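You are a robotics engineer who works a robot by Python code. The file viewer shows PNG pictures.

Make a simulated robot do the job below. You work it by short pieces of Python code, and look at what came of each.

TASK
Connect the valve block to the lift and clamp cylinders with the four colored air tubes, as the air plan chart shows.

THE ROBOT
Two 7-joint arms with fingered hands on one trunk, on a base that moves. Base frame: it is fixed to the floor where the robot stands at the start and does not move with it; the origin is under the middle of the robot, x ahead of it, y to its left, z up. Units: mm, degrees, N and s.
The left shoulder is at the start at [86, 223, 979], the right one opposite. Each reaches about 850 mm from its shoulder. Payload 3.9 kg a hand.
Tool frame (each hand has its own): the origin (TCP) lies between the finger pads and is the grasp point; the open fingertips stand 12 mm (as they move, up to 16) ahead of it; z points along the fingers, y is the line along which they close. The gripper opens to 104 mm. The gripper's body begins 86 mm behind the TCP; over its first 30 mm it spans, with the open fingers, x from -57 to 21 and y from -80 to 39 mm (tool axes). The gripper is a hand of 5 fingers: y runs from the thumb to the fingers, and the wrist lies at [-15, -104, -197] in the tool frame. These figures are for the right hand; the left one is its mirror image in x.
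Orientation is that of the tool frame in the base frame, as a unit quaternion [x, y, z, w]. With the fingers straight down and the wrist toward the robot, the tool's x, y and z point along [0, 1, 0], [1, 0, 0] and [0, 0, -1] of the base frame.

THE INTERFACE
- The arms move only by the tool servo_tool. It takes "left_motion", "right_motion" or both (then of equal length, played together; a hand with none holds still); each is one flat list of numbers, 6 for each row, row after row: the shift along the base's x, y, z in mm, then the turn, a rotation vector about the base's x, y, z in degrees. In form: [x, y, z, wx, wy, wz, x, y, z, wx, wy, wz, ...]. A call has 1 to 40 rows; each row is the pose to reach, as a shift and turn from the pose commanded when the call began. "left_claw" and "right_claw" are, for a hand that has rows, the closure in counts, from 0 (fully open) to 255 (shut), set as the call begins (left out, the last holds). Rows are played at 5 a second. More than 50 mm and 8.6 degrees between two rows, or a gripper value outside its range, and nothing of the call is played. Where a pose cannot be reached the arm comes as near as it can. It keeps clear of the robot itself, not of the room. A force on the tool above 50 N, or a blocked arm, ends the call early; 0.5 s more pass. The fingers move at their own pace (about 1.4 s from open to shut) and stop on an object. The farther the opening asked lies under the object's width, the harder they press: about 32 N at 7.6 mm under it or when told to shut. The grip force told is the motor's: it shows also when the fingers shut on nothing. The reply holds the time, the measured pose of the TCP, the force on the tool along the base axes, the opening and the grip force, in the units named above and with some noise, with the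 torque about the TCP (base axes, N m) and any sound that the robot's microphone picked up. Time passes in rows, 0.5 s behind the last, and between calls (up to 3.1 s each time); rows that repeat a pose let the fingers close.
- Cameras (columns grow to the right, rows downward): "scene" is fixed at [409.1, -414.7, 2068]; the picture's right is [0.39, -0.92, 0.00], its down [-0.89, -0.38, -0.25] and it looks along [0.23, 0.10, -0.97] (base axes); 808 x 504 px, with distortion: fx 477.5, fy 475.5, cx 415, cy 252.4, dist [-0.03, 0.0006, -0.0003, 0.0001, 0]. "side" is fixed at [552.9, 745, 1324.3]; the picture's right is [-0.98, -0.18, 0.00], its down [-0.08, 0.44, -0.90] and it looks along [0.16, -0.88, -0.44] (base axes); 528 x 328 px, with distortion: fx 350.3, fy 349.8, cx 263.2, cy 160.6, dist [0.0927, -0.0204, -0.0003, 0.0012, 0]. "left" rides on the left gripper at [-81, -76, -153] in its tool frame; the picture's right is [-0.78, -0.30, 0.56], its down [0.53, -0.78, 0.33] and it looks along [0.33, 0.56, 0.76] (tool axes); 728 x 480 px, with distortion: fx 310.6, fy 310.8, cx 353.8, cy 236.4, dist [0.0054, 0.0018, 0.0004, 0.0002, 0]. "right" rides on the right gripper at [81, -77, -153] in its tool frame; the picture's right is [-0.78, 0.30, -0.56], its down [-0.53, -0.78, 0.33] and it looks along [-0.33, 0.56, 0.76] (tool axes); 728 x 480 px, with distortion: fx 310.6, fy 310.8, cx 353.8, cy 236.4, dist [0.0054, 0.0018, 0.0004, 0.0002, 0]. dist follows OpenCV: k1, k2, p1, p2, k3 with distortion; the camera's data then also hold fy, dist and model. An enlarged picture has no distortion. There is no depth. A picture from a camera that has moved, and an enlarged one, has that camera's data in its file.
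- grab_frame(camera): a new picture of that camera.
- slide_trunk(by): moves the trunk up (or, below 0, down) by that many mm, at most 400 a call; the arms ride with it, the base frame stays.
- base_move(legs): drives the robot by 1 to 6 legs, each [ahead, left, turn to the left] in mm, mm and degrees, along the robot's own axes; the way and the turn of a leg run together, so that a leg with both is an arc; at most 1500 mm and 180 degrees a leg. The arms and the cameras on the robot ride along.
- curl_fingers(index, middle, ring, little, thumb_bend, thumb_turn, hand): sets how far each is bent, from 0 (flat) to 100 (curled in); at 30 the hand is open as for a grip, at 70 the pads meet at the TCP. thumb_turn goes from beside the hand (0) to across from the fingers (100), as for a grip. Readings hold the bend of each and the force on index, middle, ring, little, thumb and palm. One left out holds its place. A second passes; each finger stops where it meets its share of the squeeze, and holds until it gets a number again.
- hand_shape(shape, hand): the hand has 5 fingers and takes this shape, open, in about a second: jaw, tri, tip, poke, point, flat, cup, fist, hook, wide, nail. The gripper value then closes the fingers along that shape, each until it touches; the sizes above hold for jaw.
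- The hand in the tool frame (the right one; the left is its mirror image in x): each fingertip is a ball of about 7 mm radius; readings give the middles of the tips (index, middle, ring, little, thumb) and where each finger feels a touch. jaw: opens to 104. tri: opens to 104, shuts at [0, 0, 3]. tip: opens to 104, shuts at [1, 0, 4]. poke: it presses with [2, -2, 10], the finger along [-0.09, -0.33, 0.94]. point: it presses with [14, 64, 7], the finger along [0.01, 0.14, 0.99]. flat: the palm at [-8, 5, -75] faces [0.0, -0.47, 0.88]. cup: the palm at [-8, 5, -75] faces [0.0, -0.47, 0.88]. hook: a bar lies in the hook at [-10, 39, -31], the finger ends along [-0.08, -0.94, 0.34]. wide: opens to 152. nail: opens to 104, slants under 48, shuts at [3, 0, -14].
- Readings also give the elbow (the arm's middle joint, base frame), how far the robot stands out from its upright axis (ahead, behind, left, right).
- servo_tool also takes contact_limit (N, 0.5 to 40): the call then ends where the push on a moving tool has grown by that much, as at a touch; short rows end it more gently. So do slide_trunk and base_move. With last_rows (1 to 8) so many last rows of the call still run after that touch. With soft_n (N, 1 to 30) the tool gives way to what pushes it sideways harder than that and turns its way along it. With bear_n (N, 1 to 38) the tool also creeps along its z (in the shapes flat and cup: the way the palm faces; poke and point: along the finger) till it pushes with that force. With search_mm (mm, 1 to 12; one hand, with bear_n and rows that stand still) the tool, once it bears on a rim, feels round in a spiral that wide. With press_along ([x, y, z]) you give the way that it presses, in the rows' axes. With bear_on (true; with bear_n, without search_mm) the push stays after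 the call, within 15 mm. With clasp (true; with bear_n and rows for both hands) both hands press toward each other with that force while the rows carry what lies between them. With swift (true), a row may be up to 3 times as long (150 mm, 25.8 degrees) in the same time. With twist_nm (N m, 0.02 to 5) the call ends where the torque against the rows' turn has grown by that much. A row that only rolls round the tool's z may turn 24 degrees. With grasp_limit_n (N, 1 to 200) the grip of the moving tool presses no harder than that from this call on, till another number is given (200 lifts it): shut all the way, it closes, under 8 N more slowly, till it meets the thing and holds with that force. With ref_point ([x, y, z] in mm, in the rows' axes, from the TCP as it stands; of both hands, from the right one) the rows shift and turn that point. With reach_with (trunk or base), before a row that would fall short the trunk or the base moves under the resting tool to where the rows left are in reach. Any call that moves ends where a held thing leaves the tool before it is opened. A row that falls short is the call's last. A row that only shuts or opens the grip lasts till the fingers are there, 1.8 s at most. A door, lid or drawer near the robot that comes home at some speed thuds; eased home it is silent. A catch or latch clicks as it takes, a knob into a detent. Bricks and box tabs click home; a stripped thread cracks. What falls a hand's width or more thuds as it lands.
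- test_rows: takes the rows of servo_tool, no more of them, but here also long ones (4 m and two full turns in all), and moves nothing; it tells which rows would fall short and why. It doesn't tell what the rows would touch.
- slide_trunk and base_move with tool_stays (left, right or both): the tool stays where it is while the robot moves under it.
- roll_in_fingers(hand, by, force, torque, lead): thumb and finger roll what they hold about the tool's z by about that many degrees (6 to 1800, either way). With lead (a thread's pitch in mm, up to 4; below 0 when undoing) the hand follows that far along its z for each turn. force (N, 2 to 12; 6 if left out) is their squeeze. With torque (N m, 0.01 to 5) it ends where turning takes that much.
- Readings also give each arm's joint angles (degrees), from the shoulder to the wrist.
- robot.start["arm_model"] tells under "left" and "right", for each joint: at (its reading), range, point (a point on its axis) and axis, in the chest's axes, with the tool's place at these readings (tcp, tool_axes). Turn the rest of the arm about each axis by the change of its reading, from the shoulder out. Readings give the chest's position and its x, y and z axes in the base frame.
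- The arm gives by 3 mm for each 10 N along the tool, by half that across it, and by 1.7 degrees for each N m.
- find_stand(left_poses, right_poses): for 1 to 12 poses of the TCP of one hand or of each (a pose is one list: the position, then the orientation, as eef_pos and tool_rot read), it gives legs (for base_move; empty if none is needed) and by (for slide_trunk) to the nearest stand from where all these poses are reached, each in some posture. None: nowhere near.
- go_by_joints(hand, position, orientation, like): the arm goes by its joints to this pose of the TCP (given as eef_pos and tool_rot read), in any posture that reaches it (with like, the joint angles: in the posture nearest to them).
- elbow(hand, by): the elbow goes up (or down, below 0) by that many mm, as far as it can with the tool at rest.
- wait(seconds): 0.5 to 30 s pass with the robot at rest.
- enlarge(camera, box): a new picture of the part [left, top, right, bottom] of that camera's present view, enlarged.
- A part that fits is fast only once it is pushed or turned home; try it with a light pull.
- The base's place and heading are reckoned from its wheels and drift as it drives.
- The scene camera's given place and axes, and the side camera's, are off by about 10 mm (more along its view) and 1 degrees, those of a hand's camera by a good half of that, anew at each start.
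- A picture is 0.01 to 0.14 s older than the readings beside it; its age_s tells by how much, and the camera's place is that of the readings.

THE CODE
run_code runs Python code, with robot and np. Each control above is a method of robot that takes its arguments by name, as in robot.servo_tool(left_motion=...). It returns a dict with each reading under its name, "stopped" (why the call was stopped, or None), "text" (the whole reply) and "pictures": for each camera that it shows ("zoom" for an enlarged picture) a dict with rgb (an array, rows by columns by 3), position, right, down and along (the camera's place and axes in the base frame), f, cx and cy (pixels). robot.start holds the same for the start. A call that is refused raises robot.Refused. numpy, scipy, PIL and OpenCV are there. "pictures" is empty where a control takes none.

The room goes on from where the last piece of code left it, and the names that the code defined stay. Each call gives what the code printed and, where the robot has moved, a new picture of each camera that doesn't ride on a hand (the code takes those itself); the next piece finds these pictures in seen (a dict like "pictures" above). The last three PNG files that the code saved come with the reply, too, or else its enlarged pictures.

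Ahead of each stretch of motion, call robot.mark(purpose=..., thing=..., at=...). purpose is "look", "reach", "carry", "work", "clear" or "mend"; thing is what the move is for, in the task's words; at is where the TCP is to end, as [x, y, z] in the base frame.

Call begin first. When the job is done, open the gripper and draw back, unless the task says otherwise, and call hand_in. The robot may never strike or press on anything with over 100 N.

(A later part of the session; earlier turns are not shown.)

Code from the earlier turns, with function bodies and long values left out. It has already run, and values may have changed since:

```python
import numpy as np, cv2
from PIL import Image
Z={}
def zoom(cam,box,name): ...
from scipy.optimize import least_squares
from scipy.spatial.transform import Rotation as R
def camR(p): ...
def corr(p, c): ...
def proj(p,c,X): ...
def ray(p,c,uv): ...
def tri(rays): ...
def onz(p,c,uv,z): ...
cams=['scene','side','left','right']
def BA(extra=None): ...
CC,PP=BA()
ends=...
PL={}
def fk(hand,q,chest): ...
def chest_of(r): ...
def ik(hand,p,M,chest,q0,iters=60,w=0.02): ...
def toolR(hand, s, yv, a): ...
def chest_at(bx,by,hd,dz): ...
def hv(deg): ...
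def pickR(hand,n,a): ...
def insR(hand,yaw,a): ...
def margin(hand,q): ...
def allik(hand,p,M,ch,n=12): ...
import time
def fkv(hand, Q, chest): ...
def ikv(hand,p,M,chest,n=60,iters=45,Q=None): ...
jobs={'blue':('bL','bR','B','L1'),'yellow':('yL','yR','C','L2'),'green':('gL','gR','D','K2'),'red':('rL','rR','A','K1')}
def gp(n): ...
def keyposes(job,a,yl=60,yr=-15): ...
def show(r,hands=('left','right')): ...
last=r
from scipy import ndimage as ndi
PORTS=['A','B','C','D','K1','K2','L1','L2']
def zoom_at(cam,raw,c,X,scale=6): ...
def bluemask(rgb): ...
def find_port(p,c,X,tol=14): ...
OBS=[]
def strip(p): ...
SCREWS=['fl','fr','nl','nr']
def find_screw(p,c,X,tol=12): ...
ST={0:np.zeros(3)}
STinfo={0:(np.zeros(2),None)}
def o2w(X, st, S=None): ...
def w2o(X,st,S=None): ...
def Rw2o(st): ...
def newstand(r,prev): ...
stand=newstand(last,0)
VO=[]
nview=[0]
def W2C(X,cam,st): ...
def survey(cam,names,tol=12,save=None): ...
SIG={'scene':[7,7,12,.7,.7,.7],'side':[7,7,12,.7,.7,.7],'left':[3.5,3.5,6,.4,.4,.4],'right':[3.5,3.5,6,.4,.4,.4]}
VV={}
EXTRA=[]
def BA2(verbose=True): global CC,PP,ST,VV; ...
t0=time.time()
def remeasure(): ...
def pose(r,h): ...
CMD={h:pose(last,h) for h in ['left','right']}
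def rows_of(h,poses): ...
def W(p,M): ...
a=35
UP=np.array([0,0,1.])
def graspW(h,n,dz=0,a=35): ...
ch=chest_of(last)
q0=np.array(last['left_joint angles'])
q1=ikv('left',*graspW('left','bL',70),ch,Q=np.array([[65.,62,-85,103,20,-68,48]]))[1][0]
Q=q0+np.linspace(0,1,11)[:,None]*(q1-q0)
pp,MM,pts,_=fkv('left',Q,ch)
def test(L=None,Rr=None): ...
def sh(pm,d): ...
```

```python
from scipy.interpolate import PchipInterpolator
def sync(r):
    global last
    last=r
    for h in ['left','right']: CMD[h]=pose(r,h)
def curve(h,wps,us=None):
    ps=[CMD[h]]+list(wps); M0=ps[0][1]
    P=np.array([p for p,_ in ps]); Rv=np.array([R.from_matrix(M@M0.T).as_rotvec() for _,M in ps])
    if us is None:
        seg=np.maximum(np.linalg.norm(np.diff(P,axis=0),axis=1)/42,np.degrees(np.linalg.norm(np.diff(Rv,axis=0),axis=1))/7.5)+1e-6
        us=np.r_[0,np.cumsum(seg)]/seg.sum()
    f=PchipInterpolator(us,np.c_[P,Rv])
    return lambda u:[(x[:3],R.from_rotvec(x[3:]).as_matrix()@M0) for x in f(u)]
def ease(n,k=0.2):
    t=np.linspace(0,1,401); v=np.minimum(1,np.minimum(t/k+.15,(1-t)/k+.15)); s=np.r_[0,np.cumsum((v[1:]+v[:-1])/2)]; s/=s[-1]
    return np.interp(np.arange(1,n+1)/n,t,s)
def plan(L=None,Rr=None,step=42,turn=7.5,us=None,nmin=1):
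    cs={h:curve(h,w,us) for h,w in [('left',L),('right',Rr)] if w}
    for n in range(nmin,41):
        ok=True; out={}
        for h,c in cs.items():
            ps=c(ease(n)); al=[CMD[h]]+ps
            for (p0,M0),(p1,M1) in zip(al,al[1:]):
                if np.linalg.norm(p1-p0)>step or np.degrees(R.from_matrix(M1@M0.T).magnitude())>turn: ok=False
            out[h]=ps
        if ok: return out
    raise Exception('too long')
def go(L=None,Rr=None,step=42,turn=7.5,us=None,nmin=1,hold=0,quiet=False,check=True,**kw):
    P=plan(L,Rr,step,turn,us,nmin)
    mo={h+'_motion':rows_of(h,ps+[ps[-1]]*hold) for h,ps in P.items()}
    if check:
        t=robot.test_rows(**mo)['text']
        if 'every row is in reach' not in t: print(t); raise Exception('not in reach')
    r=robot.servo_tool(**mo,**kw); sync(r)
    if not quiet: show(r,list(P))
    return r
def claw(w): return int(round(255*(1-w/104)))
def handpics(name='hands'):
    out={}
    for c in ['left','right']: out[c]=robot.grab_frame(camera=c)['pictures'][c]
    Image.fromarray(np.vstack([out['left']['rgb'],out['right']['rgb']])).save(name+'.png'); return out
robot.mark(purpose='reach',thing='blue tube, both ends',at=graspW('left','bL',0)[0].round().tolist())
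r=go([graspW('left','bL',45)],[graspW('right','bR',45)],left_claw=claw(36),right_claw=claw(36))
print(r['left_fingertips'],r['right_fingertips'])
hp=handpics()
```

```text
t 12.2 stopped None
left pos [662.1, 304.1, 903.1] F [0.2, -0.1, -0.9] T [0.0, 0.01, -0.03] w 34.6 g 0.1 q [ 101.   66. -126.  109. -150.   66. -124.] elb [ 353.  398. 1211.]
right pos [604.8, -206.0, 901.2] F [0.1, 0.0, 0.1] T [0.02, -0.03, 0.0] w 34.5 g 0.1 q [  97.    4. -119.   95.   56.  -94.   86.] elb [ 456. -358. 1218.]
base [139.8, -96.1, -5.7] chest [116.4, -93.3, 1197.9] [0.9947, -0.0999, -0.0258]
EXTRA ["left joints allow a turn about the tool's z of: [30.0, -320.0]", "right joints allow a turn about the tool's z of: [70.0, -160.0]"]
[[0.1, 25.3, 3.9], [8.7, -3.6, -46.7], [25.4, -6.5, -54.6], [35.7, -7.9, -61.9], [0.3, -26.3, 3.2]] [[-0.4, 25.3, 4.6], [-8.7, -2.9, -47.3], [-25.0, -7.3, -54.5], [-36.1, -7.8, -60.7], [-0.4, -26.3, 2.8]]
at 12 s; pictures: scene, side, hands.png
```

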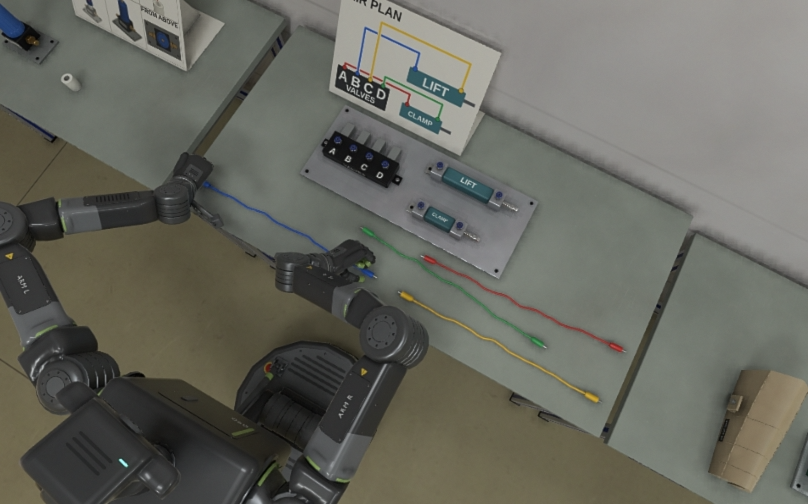

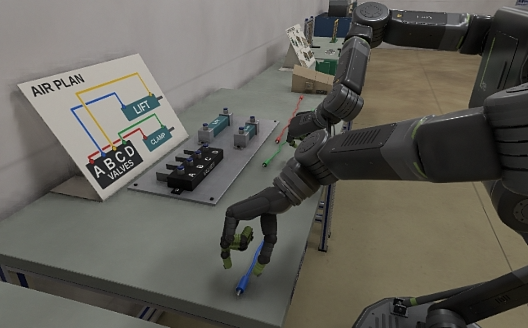

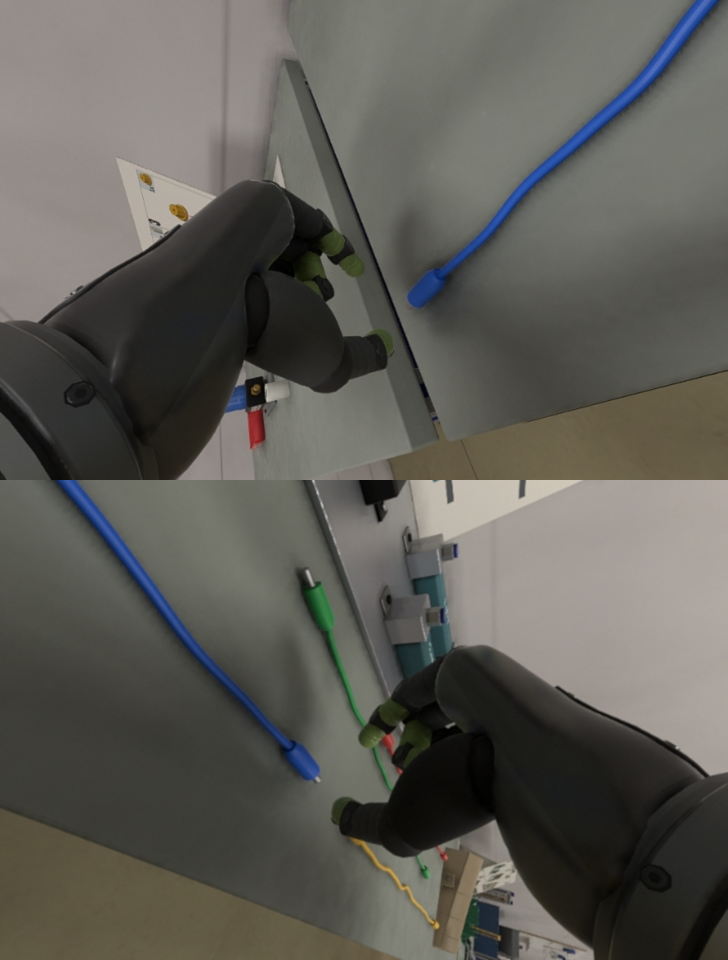

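```python
PROF=[[(0,2.3),(0.8,3.0),(11.5,3.0)],[(11.5,7.25),(36,7.25),(44.5,4.3)]]
def plug_hulls(p,c,tip,s,prof=None):
    u=np.cross(s,[0.3,0.5,0.8]);u/=np.linalg.norm(u);v=np.cross(s,u); th=np.linspace(0,2*np.pi,48,endpoint=False)
    ring=np.outer(np.cos(th),u)+np.outer(np.sin(th),v); out=[]
    for part in (prof or PROF):
        X=np.vstack([tip-s*t+r*ring for t,r in part]); out.append(cv2.convexHull(proj(p,c,X).astype(np.float32))[:,0])
    return out
def bright(rgb,g=0.7): return (255*(rgb/255.)**g).astype(np.uint8)
def overlay(p,c,plugs=(),balls=(),pts=()):
    im=bright(p['rgb']).copy()
    for tip,s in plugs:
        for hl in plug_hulls(p,c,tip,s): cv2.polylines(im,[np.round(hl*16).astype(np.int32)],True,(255,0,255),1,cv2.LINE_AA,4)
    o,M=corr(p,c)
    for b in balls:
        uv=proj(p,c,b); cv2.circle(im,tuple(np.round(uv).astype(int).tolist()),int(round(7*p['f']/((b-o)@M)[2])),(255,255,0),1,cv2.LINE_AA)
    for x in pts:
        cv2.drawMarker(im,tuple(np.round(proj(p,c,x)).astype(int).tolist()),(255,0,0),cv2.MARKER_CROSS,11,1)
    return im
def tips(r,h):
    p,M=pose(r,h); T=np.array(r[h+'_fingertips'])[[0,4]]; return p+T@M.T
def save(name,*ims):
    w=max(i.shape[1] for i in ims); Image.fromarray(np.vstack([np.pad(i,((0,0),(0,w-i.shape[1]),(0,0))) for i in ims])).save(name+'.png')
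def plugO(n): return w2o(PL[n]['tip'],stand),Rw2o(stand)@PL[n]['s']
ZP={}
for h,n in [('left','bL'),('right','bR')]:
    tip,s=plugO(n)
    p=zoom_at(h,hp[h],CC[h],(tip-15*s+CMD[h][0])/2,scale=4); ZP[h]=p
    save('z'+h,overlay(p,CC[h],[(tip,s)],tips(last,h)))
p=zoom_at('side',seen['side'],CC['side'],gp('bL')+[0,0,25],scale=5)
save('zs',overlay(p,CC['side'],[(PL['bL']['tip'],PL['bL']['s'])],o2w(tips(last,'left'),stand)))
```

```text
at 12 s; pictures: zleft.png, zright.png, zs.png
```

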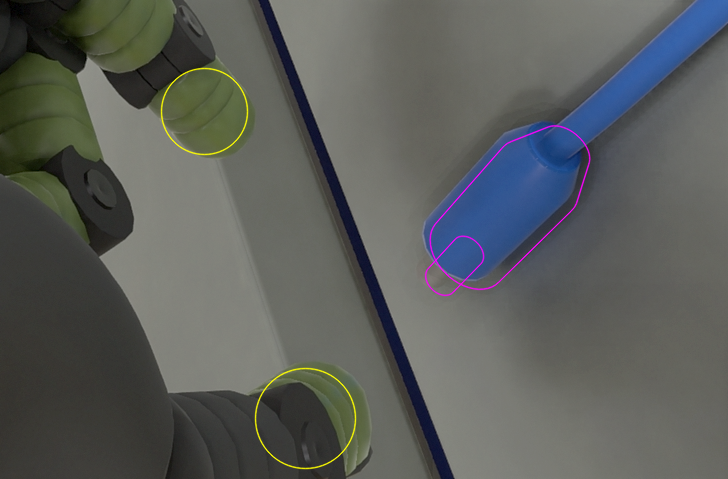

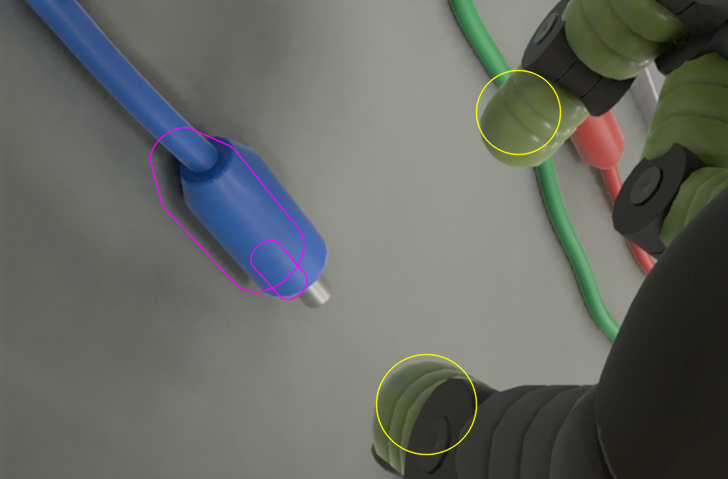

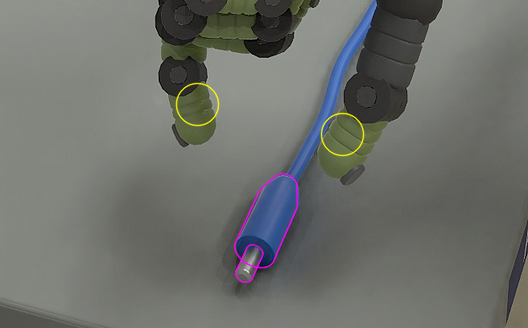

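```python
tip,s=plugO('gL')
p=zoom_at('right',hp['right'],CC['right'],tip-20*s,scale=5); ZP['g']=p
save('z1',overlay(p,CC['right'],[(tip,s)]))
p=zoom_at('right',hp['right'],CC['right'],w2o((PP['K1']+PP['L1'])/2-[0,0,20],stand),scale=4); ZP['k']=p
save('z2',overlay(p,CC['right'],pts=[w2o(PP[n],stand) for n in ['K1','L1','kf','lf']]))
p=zoom_at('scene',seen['scene'],CC['scene'],gp('bR')+[0,0,25],scale=6)
save('zs',overlay(p,CC['scene'],[(PL['bR']['tip'],PL['bR']['s'])],o2w(tips(last,'right'),stand)))
print(ZP['g']['position'],ZP['k']['position'],hp['right']['position'],ZP['g']['f'])
```

```text
[544.5 -44.6 979.1] [544.5 -44.6 979.1] [544.5 -44.6 979.1] 1550.0
at 12 s; pictures: z1.png, z2.png, zs.png
```

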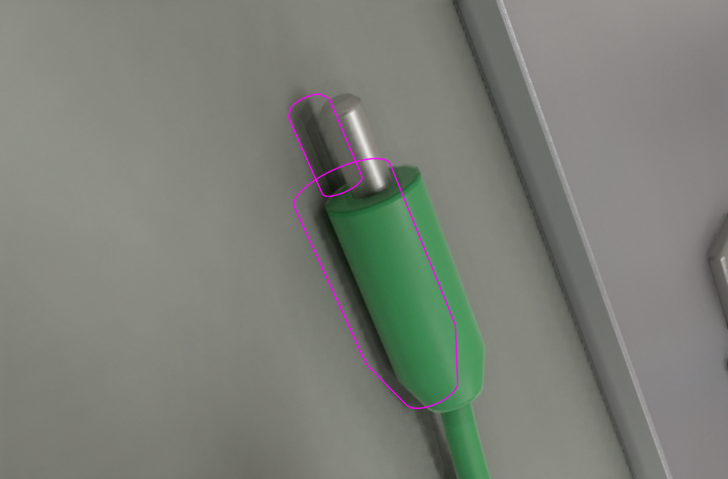

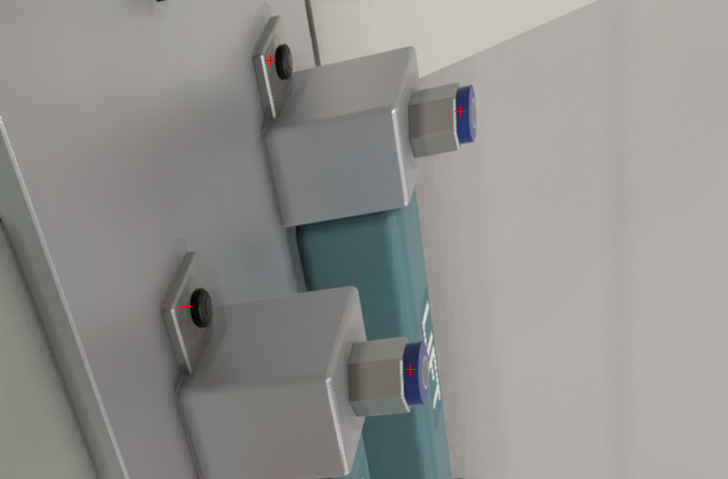

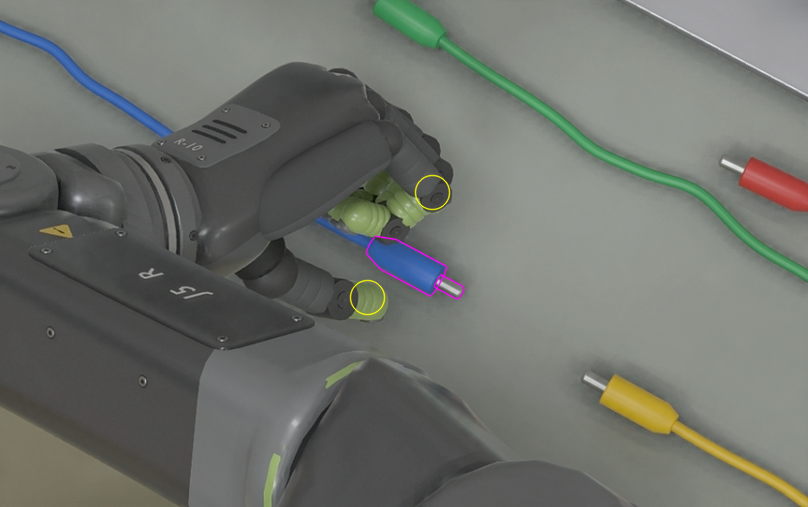

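```python
def addobs(p,cam,view,d,sg=2):
    for n,uv in d.items(): VO.append(dict(p=strip(p),cam=cam,st=stand if cam in('left','right') else 0,view=view,name=n,uv=np.array(uv,float),sg=sg))
addobs(ZP['g'],'right','rightP1',dict(gL=(341,101)),2.5)
addobs(ZP['k'],'right','rightP1',dict(K1=(425,373),L1=(473,113),kf=(202,307),lf=(284,61)),1.2)
addobs(ZP['right'],'right','rightP1',dict(bR=(319,294),bRr=(206,159)),2.5)
addobs(ZP['left'],'left','leftP1',dict(bL=(437,279),bLr=(556,145)),3)
addobs(Z['s_ends'],'scene','scene0',dict(bRr=(176,291)),1.2)
addobs(Z['s_endsL'],'scene','scene0',dict(bLr=(271,209)),1.5)
addobs(Z['d_endsL'],'side','side0',dict(bLr=(179,160)),3)
PP['bRr']=PL['bR']['rear'];PP['bLr']=PL['bL']['rear']
EXTRA.append(lambda C,P,V,S:[(P['bRr'][2]-P['bR'][2])/.3,(P['bLr'][2]-P['bL'][2])/.3])
s=BA2(); print(VV['rightP1'],VV['leftP1']); print(np.linalg.norm(PP['bR']-PP['bRr']),np.linalg.norm(PP['bL']-PP['bLr']))
remeasure()
for h,n in [('left','bL'),('right','bR')]:
    tip,s=plugO(n); save('z'+h,overlay(ZP[h],CC[h],[(tip,s)],tips(last,h)))
p=zoom_at('side',seen['side'],CC['side'],gp('bL')+[0,0,25],scale=5)
save('zs',overlay(p,CC['side'],[(PL['bL']['tip'],PL['bL']['s'])],o2w(tips(last,'left'),stand)))
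```

```text
rms 0.44 max 2.3
scene [-2.29 -3.44 15.78 -0.19  0.5   0.53]
side [-0.32 -2.7   0.55 -0.32 -0.08 -1.08]
left [-5.71 -1.52  0.91  0.35 -0.5  -0.12]
right [-3.53  2.5  -2.83  0.04 -0.11  0.28]
{0: array([0., 0., 0.]), 1: array([ 2.3 , -3.3 , -0.01])}
{'A': [900.5, 4.4, 907.9], 'B': [895.0, -43.5, 907.9], 'C': [889.6, -91.4, 907.9], 'D': [884.1, -139.3, 907.9], 'K1': [810.5, -270.5, 917.9], 'K2': [798.0, -380.3, 917.9], 'L1': [931.7, -274.1, 917.7], 'L2': [912.4, -443.8, 917.7], 'bL': [668.9, 328.4, 855.8], 'bR': [604.6, -234.2, 855.8]}
[-0.13  0.04  0.03 -0.05  0.03 -0.02] [-0.02  0.04 -0.05 -0.01 -0.01  0.01]
43.934996315742666 44.45701886386318
at 12 s; pictures: zleft.png, zright.png, zs.png
```

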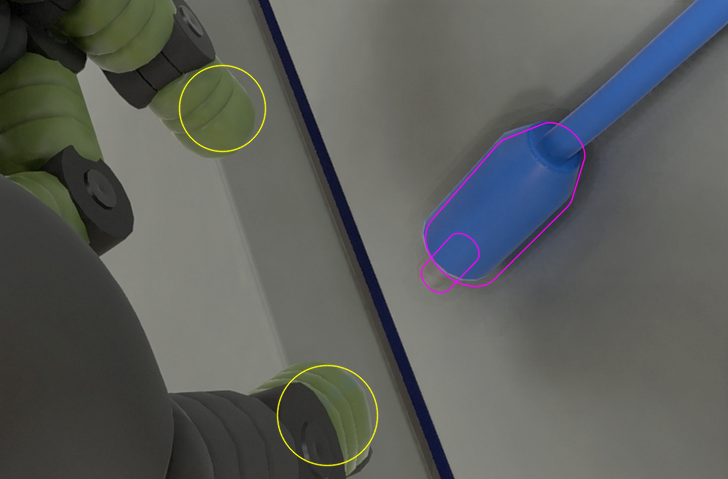

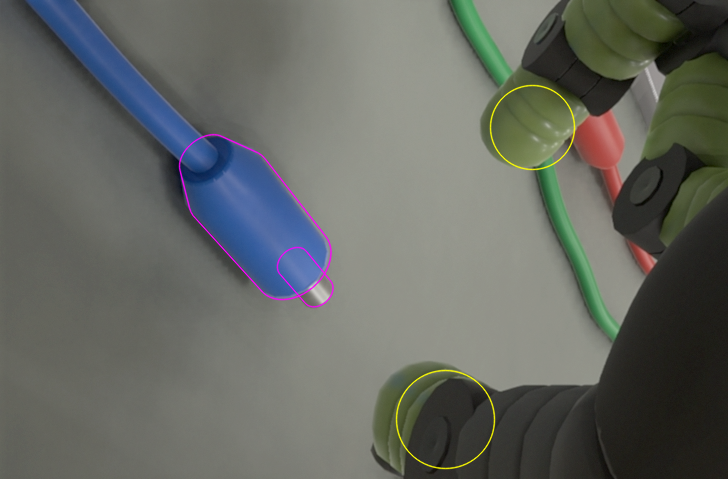

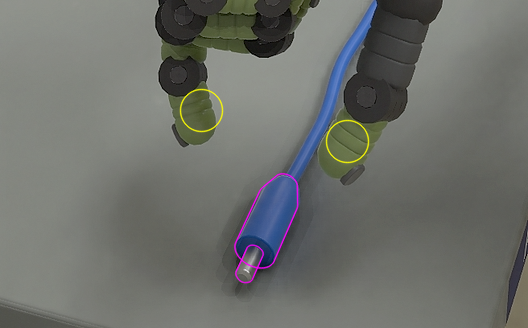

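```python
def gp(n): return PL[n]['front']-11.5*PL[n]['s']
print(graspW('left','bL',0)[0],graspW('right','bR',0)[0])
r=go([graspW('left','bL',9)],[graspW('right','bR',9)],step=20)
r=go([graspW('left','bL',-1)],[graspW('right','bR',-1)],step=2,contact_limit=3,hold=2)
hp=handpics()
for h,n in [('left','bL'),('right','bR')]:
    tip,s=plugO(n); p=zoom_at(h,hp[h],CC[h],CMD[h][0],scale=4); ZP[h]=p; save('z'+h,overlay(ZP[h],CC[h],[(tip,s)],tips(last,h)))
sd=robot.grab_frame(camera='side')['pictures']['side']
p=zoom_at('side',sd,CC['side'],gp('bL'),scale=6)
save('zs',overlay(p,CC['side'],[(PL['bL']['tip'],PL['bL']['s'])],o2w(tips(last,'left'),stand)))
print(r['text'])
```

```text
[664.19 306.66 858.64] [ 605.29 -205.88  858.64]
t 13.0 stopped None
left pos [665.6, 308.2, 867.4] F [0.3, -0.7, 0.6] T [0.03, -0.01, 0.03] w 34.6 g 0.1 q [  94.   64. -123.  105. -154.   64. -121.] elb [ 362.  393. 1194.]
right pos [603.3, -205.5, 869.1] F [0.0, -0.1, -1.2] T [0.02, 0.02, 0.03] w 34.5 g 0.1 q [  92.    3. -121.   92.   52.  -93.   87.] elb [ 456. -352. 1195.]
base [139.9, -96.1, -5.7] chest [117.3, -93.0, 1199.3] [0.9947, -0.0999, -0.025]
EXTRA ["left joints allow a turn about the tool's z of: [30.0, -320.0]", "right joints allow a turn about the tool's z of: [70.0, -150.0]"]
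t 14.7 stopped stopped in row 6 (left hand): the force on the tool changed by as much as was asked; the commanded pose now lies on the row's line, as far along as the tool got
left pos [664.5, 306.1, 861.4] F [-0.6, 0.0, 0.9] T [-0.01, 0.01, 0.0] w 35.2 g 0.0 q [  93.   64. -123.  105. -155.   64. -120.] elb [ 365.  390. 1192.]
right pos [605.8, -205.5, 862.0] F [-0.4, -0.5, 0.8] T [0.02, 0.01, 0.02] w 34.5 g 0.1 q [  92.    2. -121.   91.   52.  -93.   87.] elb [ 459. -353. 1187.]
base [139.8, -96.1, -5.7] chest [117.2, -93.0, 1199.2] [0.9947, -0.0999, -0.025]
EXTRA ['left_touch: [-, -, -, -, [-3.2, -29.8, 11.9]]', 'right_touch: [-, -, -, -, [2.4, -30.2, 11.5]]', "left joints allow a turn about the tool's z of: [30.0, -320.0]", "right joints allow a turn about the tool's z of: [70.0, -150.0]", "stopped in row 6 (left hand): the force on the tool changed by as much as was asked; the commanded pose now lies on the row's line, as far along as the tool got"]
time_s: 14.7
left_eef_pos: [664.5, 306.1, 861.4]
left_tool_rot: [0.705, 0.642, 0.223, -0.204]
left_ft_force: [-0.6, 0.0, 0.9]
left_ft_torque: [-0.01, 0.01, 0.0]
left_gripper_width: 35.2
left_gripper_force: 0.0
left_shape: tip
left_bend: [56.0, 93.0, 95.0, 96.0, 57.0, 100.0]
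left_finger forces: [0.1, 0.0, 0.0, 0.0, 0.4, 0.0]
left_fingertips: [[0.1, 25.3, 3.9], [8.7, -3.6, -46.7], [25.4, -6.5, -54.6], [35.7, -7.9, -61.9], [0.3, -26.3, 3.2]]
left_touch: [-, -, -, -, [-3.2, -29.8, 11.9]]
left_joint angles: [92.9, 64.0, -123.3, 104.6, -154.7, 63.8, -120.3]
left_elbow: [365.3, 389.9, 1191.6]
right_eef_pos: [605.8, -205.5, 862.0]
right_tool_rot: [0.706, 0.639, -0.226, 0.204]
right_ft_force: [-0.4, -0.5, 0.8]
right_ft_torque: [0.02, 0.01, 0.02]
right_gripper_width: 34.5
right_gripper_force: 0.1
right_shape: tip
right_bend: [56.0, 93.0, 95.0, 96.0, 57.0, 100.0]
right_finger forces: [0.2, 0.0, 0.1, 0.1, 0.5, 0.1]
right_fingertips: [[-0.4, 25.3, 4.6], [-8.7, -2.9, -47.3], [-25.0, -7.3, -54.5], [-36.1, -7.8, -60.7], [-0.4, -26.3, 2.8]]
right_touch: [-, -, -, -, [2.4, -30.2, 11.5]]
right_joint angles: [91.5, 2.4, -121.1, 90.9, 51.8, -92.6, 86.6]
right_elbow: [459.3, -353.0, 1186.8]
left joints allow a turn about the tool's z of: [30.0, -320.0]
right joints allow a turn about the tool's z of: [70.0, -150.0]
trunk travel left (down, up): [-313.0, 78.0]
robot x, y, heading: [139.8, -96.1, -5.7]
stands out: [533.0, 359.0, 588.0, 288.0]
chest position: [117.2, -93.0, 1199.2]
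chest axes: [[0.9947, -0.0999, -0.025], [0.0999, 0.995, -0.0019], [0.025, -0.0006, 0.9997]]
stopped in row 6 (left hand): the force on the tool changed by as much as was asked; the commanded pose now lies on the row's line, as far along as the tool got
at 15 s; pictures: scene, side, zleft.png, zright.png, zs.png
```

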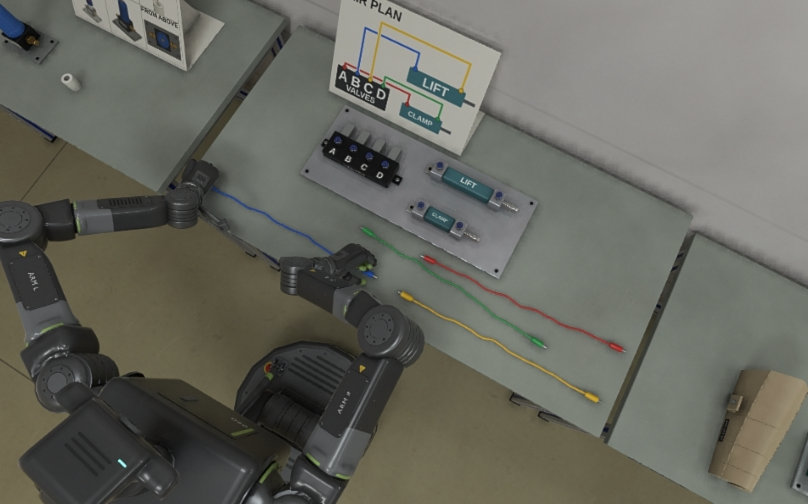

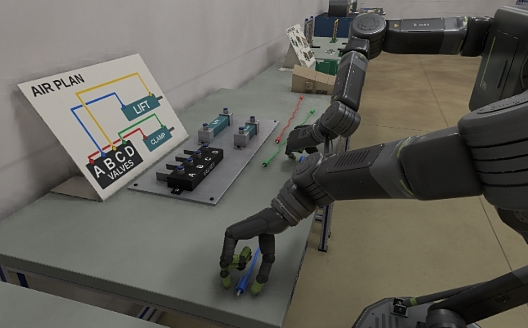

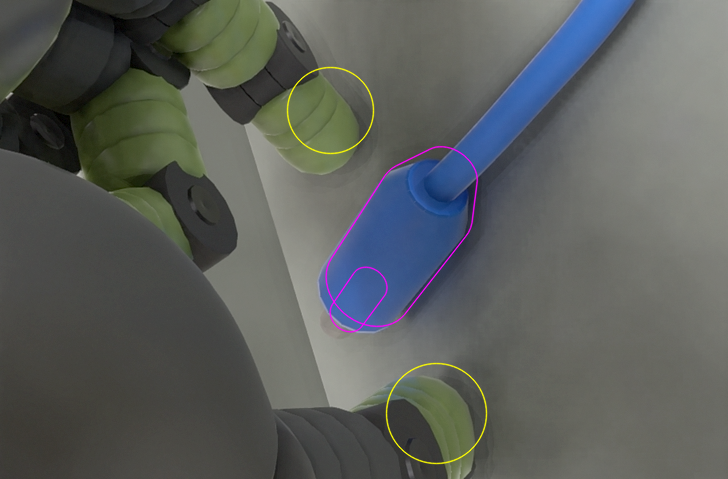

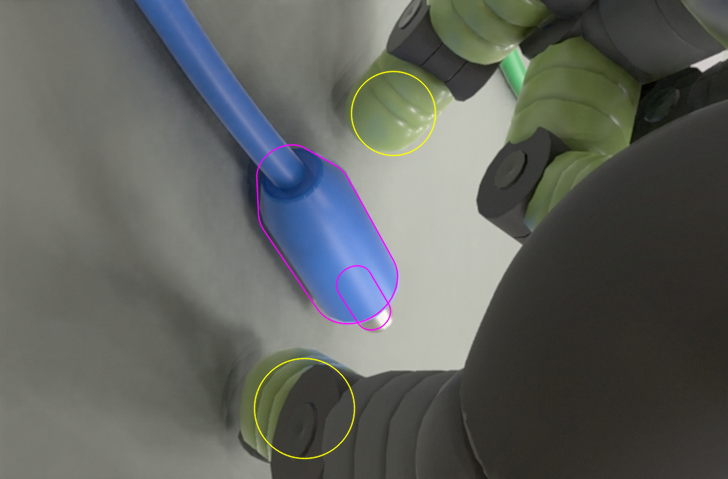

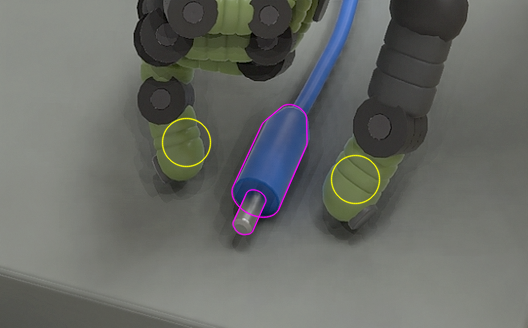

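```python
robot.mark(purpose='reach',thing='blue tube, both ends',at=CMD['left'][0].round().tolist())
r=robot.servo_tool(left_motion=[0,0,0,0,0,0]*2,right_motion=[0,0,0,0,0,0]*2,left_claw=255,right_claw=255); sync(r); show(r)
print(r['left_fingertips'],r['right_fingertips'],r['left_finger forces'],r['right_finger forces'])
hp=handpics()
for h,n in [('left','bL'),('right','bR')]:
    tip,s=plugO(n); p=zoom_at(h,hp[h],CC[h],CMD[h][0],scale=4); ZP[h]=p; save('z'+h,bright(p['rgb']))
sd=robot.grab_frame(camera='side')['pictures']['side']
p=zoom_at('side',sd,CC['side'],gp('bL'),scale=6)
save('zs',overlay(p,CC['side'],[(PL['bL']['tip'],PL['bL']['s'])]))
```

```text
t 16.5 stopped None
left pos [664.0, 307.4, 863.4] F [0.4, 0.9, 2.5] T [0.01, -0.03, -0.02] w 4.9 g 32.3 q [  93.   64. -123.  105. -155.   64. -120.] elb [ 365.  392. 1194.]
right pos [605.5, -206.6, 862.4] F [0.8, -0.6, 1.4] T [0.03, 0.01, 0.02] w 6.8 g 14.5 q [  92.    2. -121.   91.   52.  -93.   87.] elb [ 459. -353. 1187.]
base [139.8, -96.1, -5.7] chest [116.9, -93.1, 1199.3] [0.9947, -0.0998, -0.0247]
EXTRA ['left_mean force: [0.3, 0.02, 1.29]', 'left_touch: [[-0.8, 7.1, 5.1], -, -, -, [-0.4, -6.0, 3.6]]', 'right_mean force: [0.13, -0.15, 1.01]', 'right_touch: [[0.6, 6.1, 4.5], -, -, -, [0.8, -7.2, 3.0]]', "left joints allow a turn about the tool's z of: [30.0, -320.0]", "right joints allow a turn about the tool's z of: [70.0, -150.0]"]
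[[-1.6, 10.0, 4.3], [9.1, -4.3, -52.1], [25.3, -7.0, -58.2], [35.8, -7.7, -65.3], [0.6, -11.2, 2.1]] [[0.7, 10.2, 4.0], [-9.1, -2.6, -51.2], [-24.8, -7.2, -59.7], [-35.3, -7.4, -65.6], [0.4, -11.7, 3.0]] [29.8, 0.0, 0.0, 0.0, 29.0, 0.1] [18.5, 0.0, 0.1, 0.0, 18.2, 0.1]
at 16 s; pictures: scene, side, zleft.png, zright.png, zs.png
```

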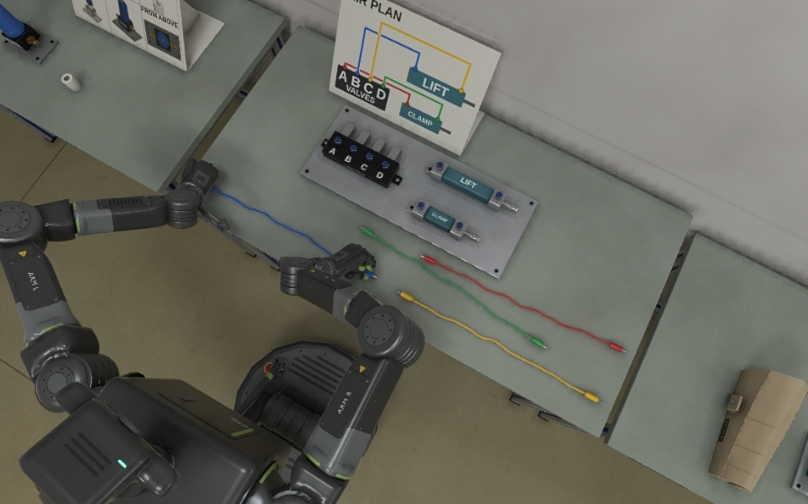

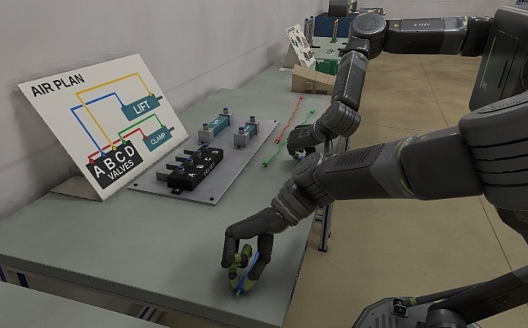

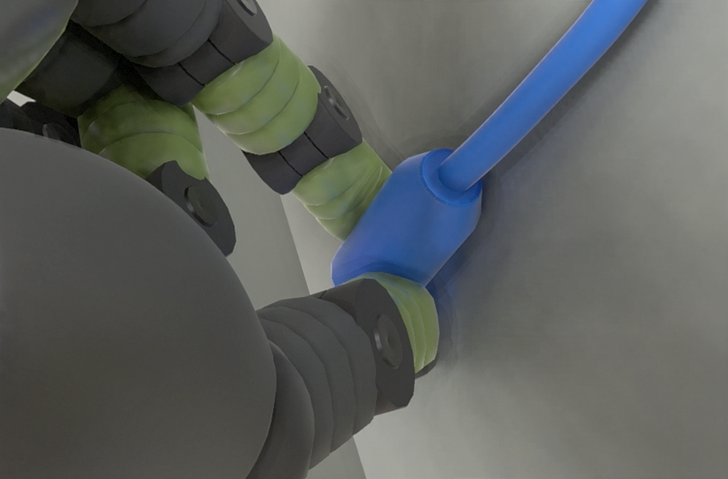

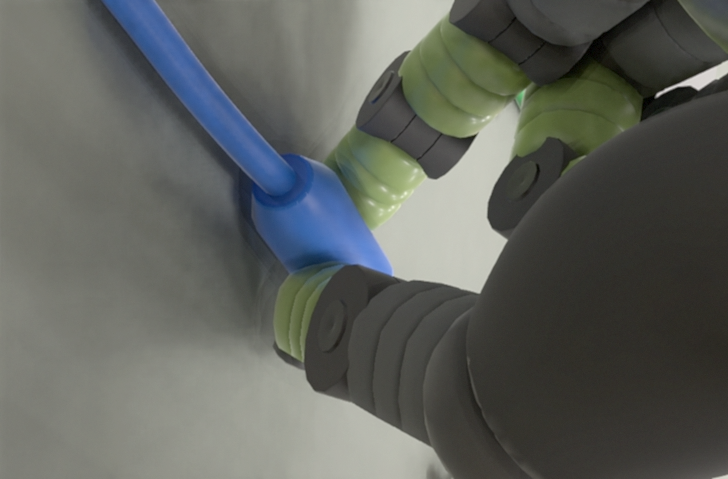

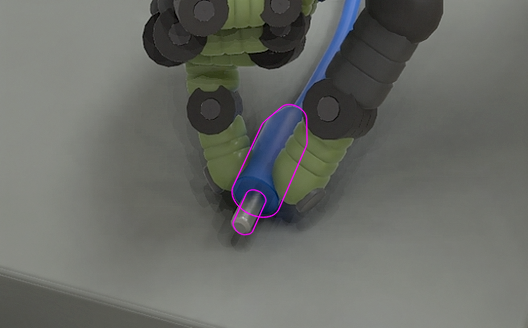

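```python
def sync(r,cmd=None):
    global last
    last=r
    for h in ['left','right']:
        if cmd is None: CMD[h]=pose(r,h)
        elif h in cmd: CMD[h]=cmd[h] if cmd[h] is not None else pose(r,h)
def go(L=None,Rr=None,step=42,turn=7.5,us=None,nmin=1,hold=0,quiet=False,check=True,**kw):
    P=plan(L,Rr,step,turn,us,nmin)
    mo={h+'_motion':rows_of(h,ps+[ps[-1]]*hold) for h,ps in P.items()}
    if check:
        t=robot.test_rows(**mo)['text']
        if 'every row is in reach' not in t: print(t); raise Exception('not in reach')
    r=robot.servo_tool(**mo,**kw)
    sync(r,{h:(None if (r['stopped'] or 'bear_n' in kw or 'soft_n' in kw) else ps[-1]) for h,ps in P.items()})
    if not quiet: show(r,list(P))
    return r
def show(r,hands=('left','right')):
    print('t',r['time_s'],'stopped',r['stopped'])
    for h in hands:
        print(h,'pos',r[h+'_eef_pos'],'F',r[h+'_ft_force'],'T',r[h+'_ft_torque'],'w',r[h+'_gripper_width'],'g',r[h+'_gripper_force'],'q',np.round(r[h+'_joint angles']),'elb',np.round(r[h+'_elbow']))
    extra=[l for l in r['text'].split('\n') if l.split(':')[0] not in robot.start and 'joints allow' not in l and l!=r['stopped']]
    if extra: print('EXTRA',extra)
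def mixR(M0,M1,t): return R.from_rotvec(R.from_matrix(M1@M0.T).as_rotvec()*t).as_matrix()@M0
ML=W([0,0,0],insR('left',55,a))[1]; MR=W([0,0,0],insR('right',-15,a))[1]
pl,Ml=CMD['left']; pr,Mr=CMD['right']
L=[(pl+[0,-8,30],Ml),(np.array([690,200,970.]),mixR(Ml,ML,.4)),(np.array([740,30,1030.]),ML)]
Rr=[(pr+[0,8,30],Mr),(np.array([670,-215,970.]),mixR(Mr,MR,.4)),(np.array([760,-265,1030.]),MR)]
robot.mark(purpose='carry',thing='blue tube to valve port B and the lift cylinder rear port',at=[895,-43,925])
r=go(L,Rr,us=[0,.15,.52,1],step=35,turn=6.5)
hp=handpics()
```

```text
t 18.3 stopped stopped in row 7 (right hand): the held thing left the tool; the commanded pose is now the measured one
left pos [664.3, 300.0, 887.5] F [-0.4, 0.2, -0.1] T [-0.03, 0.01, 0.01] w 4.9 g 14.5 q [  96.   65. -122.  107. -152.   66. -123.] elb [ 357.  398. 1199.]
right pos [605.7, -198.1, 888.2] F [0.3, 0.4, 0.6] T [0.02, -0.01, 0.0] w 0.0 g 15.4 q [  94.    2. -118.   92.   54.  -95.   86.] elb [ 457. -349. 1202.]
at 18 s; pictures: scene, side, hands.png
```

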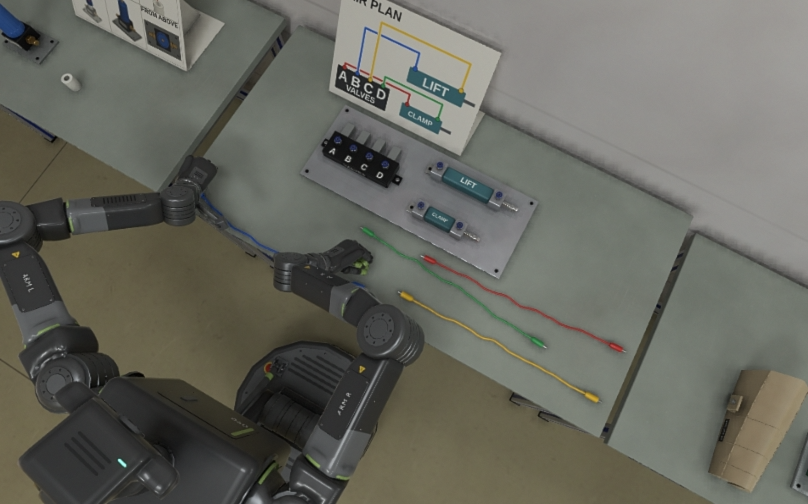

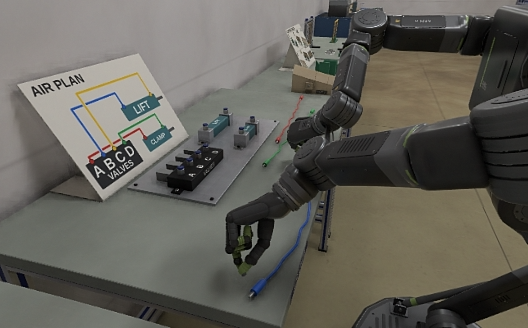

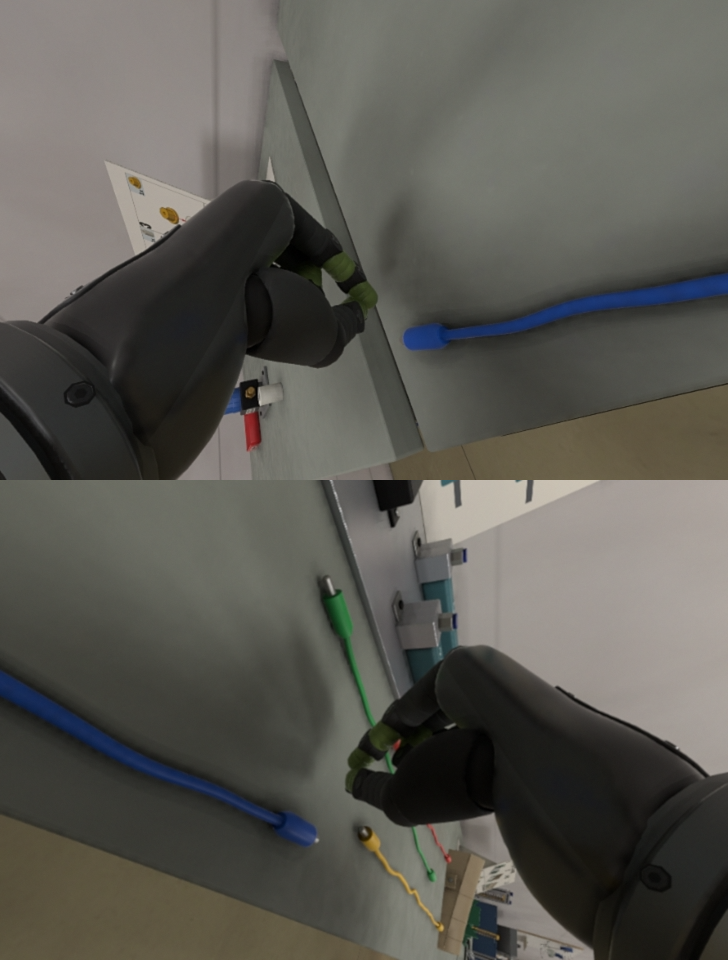

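```python
print(last['text'])
for h in ['left','right']:
    p=zoom_at(h,hp[h],CC[h],CMD[h][0]+[0,0,-12],scale=3); save('z'+h,overlay(p,CC[h],balls=tips(last,h)))
sd=robot.grab_frame(camera='side')['pictures']['side']
p=zoom_at('side',sd,CC['side'],gp('bL')+[-15,0,20],scale=5)
save('zs',overlay(p,CC['side'],[(PL['bL']['tip'],PL['bL']['s'])]))
```

```text
time_s: 18.3
left_eef_pos: [664.3, 300.0, 887.5]
left_tool_rot: [0.705, 0.642, 0.223, -0.203]
left_ft_force: [-0.4, 0.2, -0.1]
left_ft_torque: [-0.03, 0.01, 0.01]
left_gripper_width: 4.9
left_gripper_force: 14.5
left_shape: tip
left_bend: [72.0, 100.0, 100.0, 100.0, 69.0, 100.0]
left_finger forces: [0.1, 0.1, 0.0, 0.0, 0.0, 0.1]
left_fingertips: [[-2.1, -0.4, 1.1], [9.2, -1.9, -59.5], [25.0, -4.2, -64.5], [36.9, -5.8, -71.2], [5.4, -3.0, -0.4]]
left_joint angles: [95.9, 65.2, -121.9, 107.4, -151.7, 66.4, -123.4]
left_elbow: [357.4, 398.2, 1198.7]
right_eef_pos: [605.7, -198.1, 888.2]
right_tool_rot: [0.71, 0.636, -0.224, 0.204]
right_ft_force: [0.3, 0.4, 0.6]
right_ft_torque: [0.02, -0.01, 0.0]
right_gripper_width: 0.0
right_gripper_force: 15.4
right_shape: tip
right_bend: [69.0, 93.0, 95.0, 96.0, 70.0, 100.0]
right_finger forces: [0.1, 0.1, 0.0, 0.0, 0.0, 0.1]
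right_fingertips: [[1.4, 6.4, 4.7], [-9.2, -4.1, -47.1], [-25.0, -7.1, -54.7], [-36.2, -7.2, -62.1], [-1.0, -6.8, 3.2]]
right_joint angles: [93.6, 2.4, -118.4, 92.4, 53.5, -95.2, 85.7]
right_elbow: [457.1, -348.8, 1202.5]
left joints allow a turn about the tool's z of: [30.0, -320.0]
right joints allow a turn about the tool's z of: [70.0, -150.0]
trunk travel left (down, up): [-313.0, 78.0]
robot x, y, heading: [139.8, -96.1, -5.7]
stands out: [527.0, 359.0, 591.0, 287.0]
chest position: [117.5, -92.8, 1199.2]
chest axes: [[0.9947, -0.0999, -0.0252], [0.0999, 0.995, -0.0021], [0.0253, -0.0004, 0.9997]]
stopped in row 7 (right hand): the held thing left the tool; the commanded pose is now the measured one
at 18 s; pictures: zleft.png, zright.png, zs.png
```

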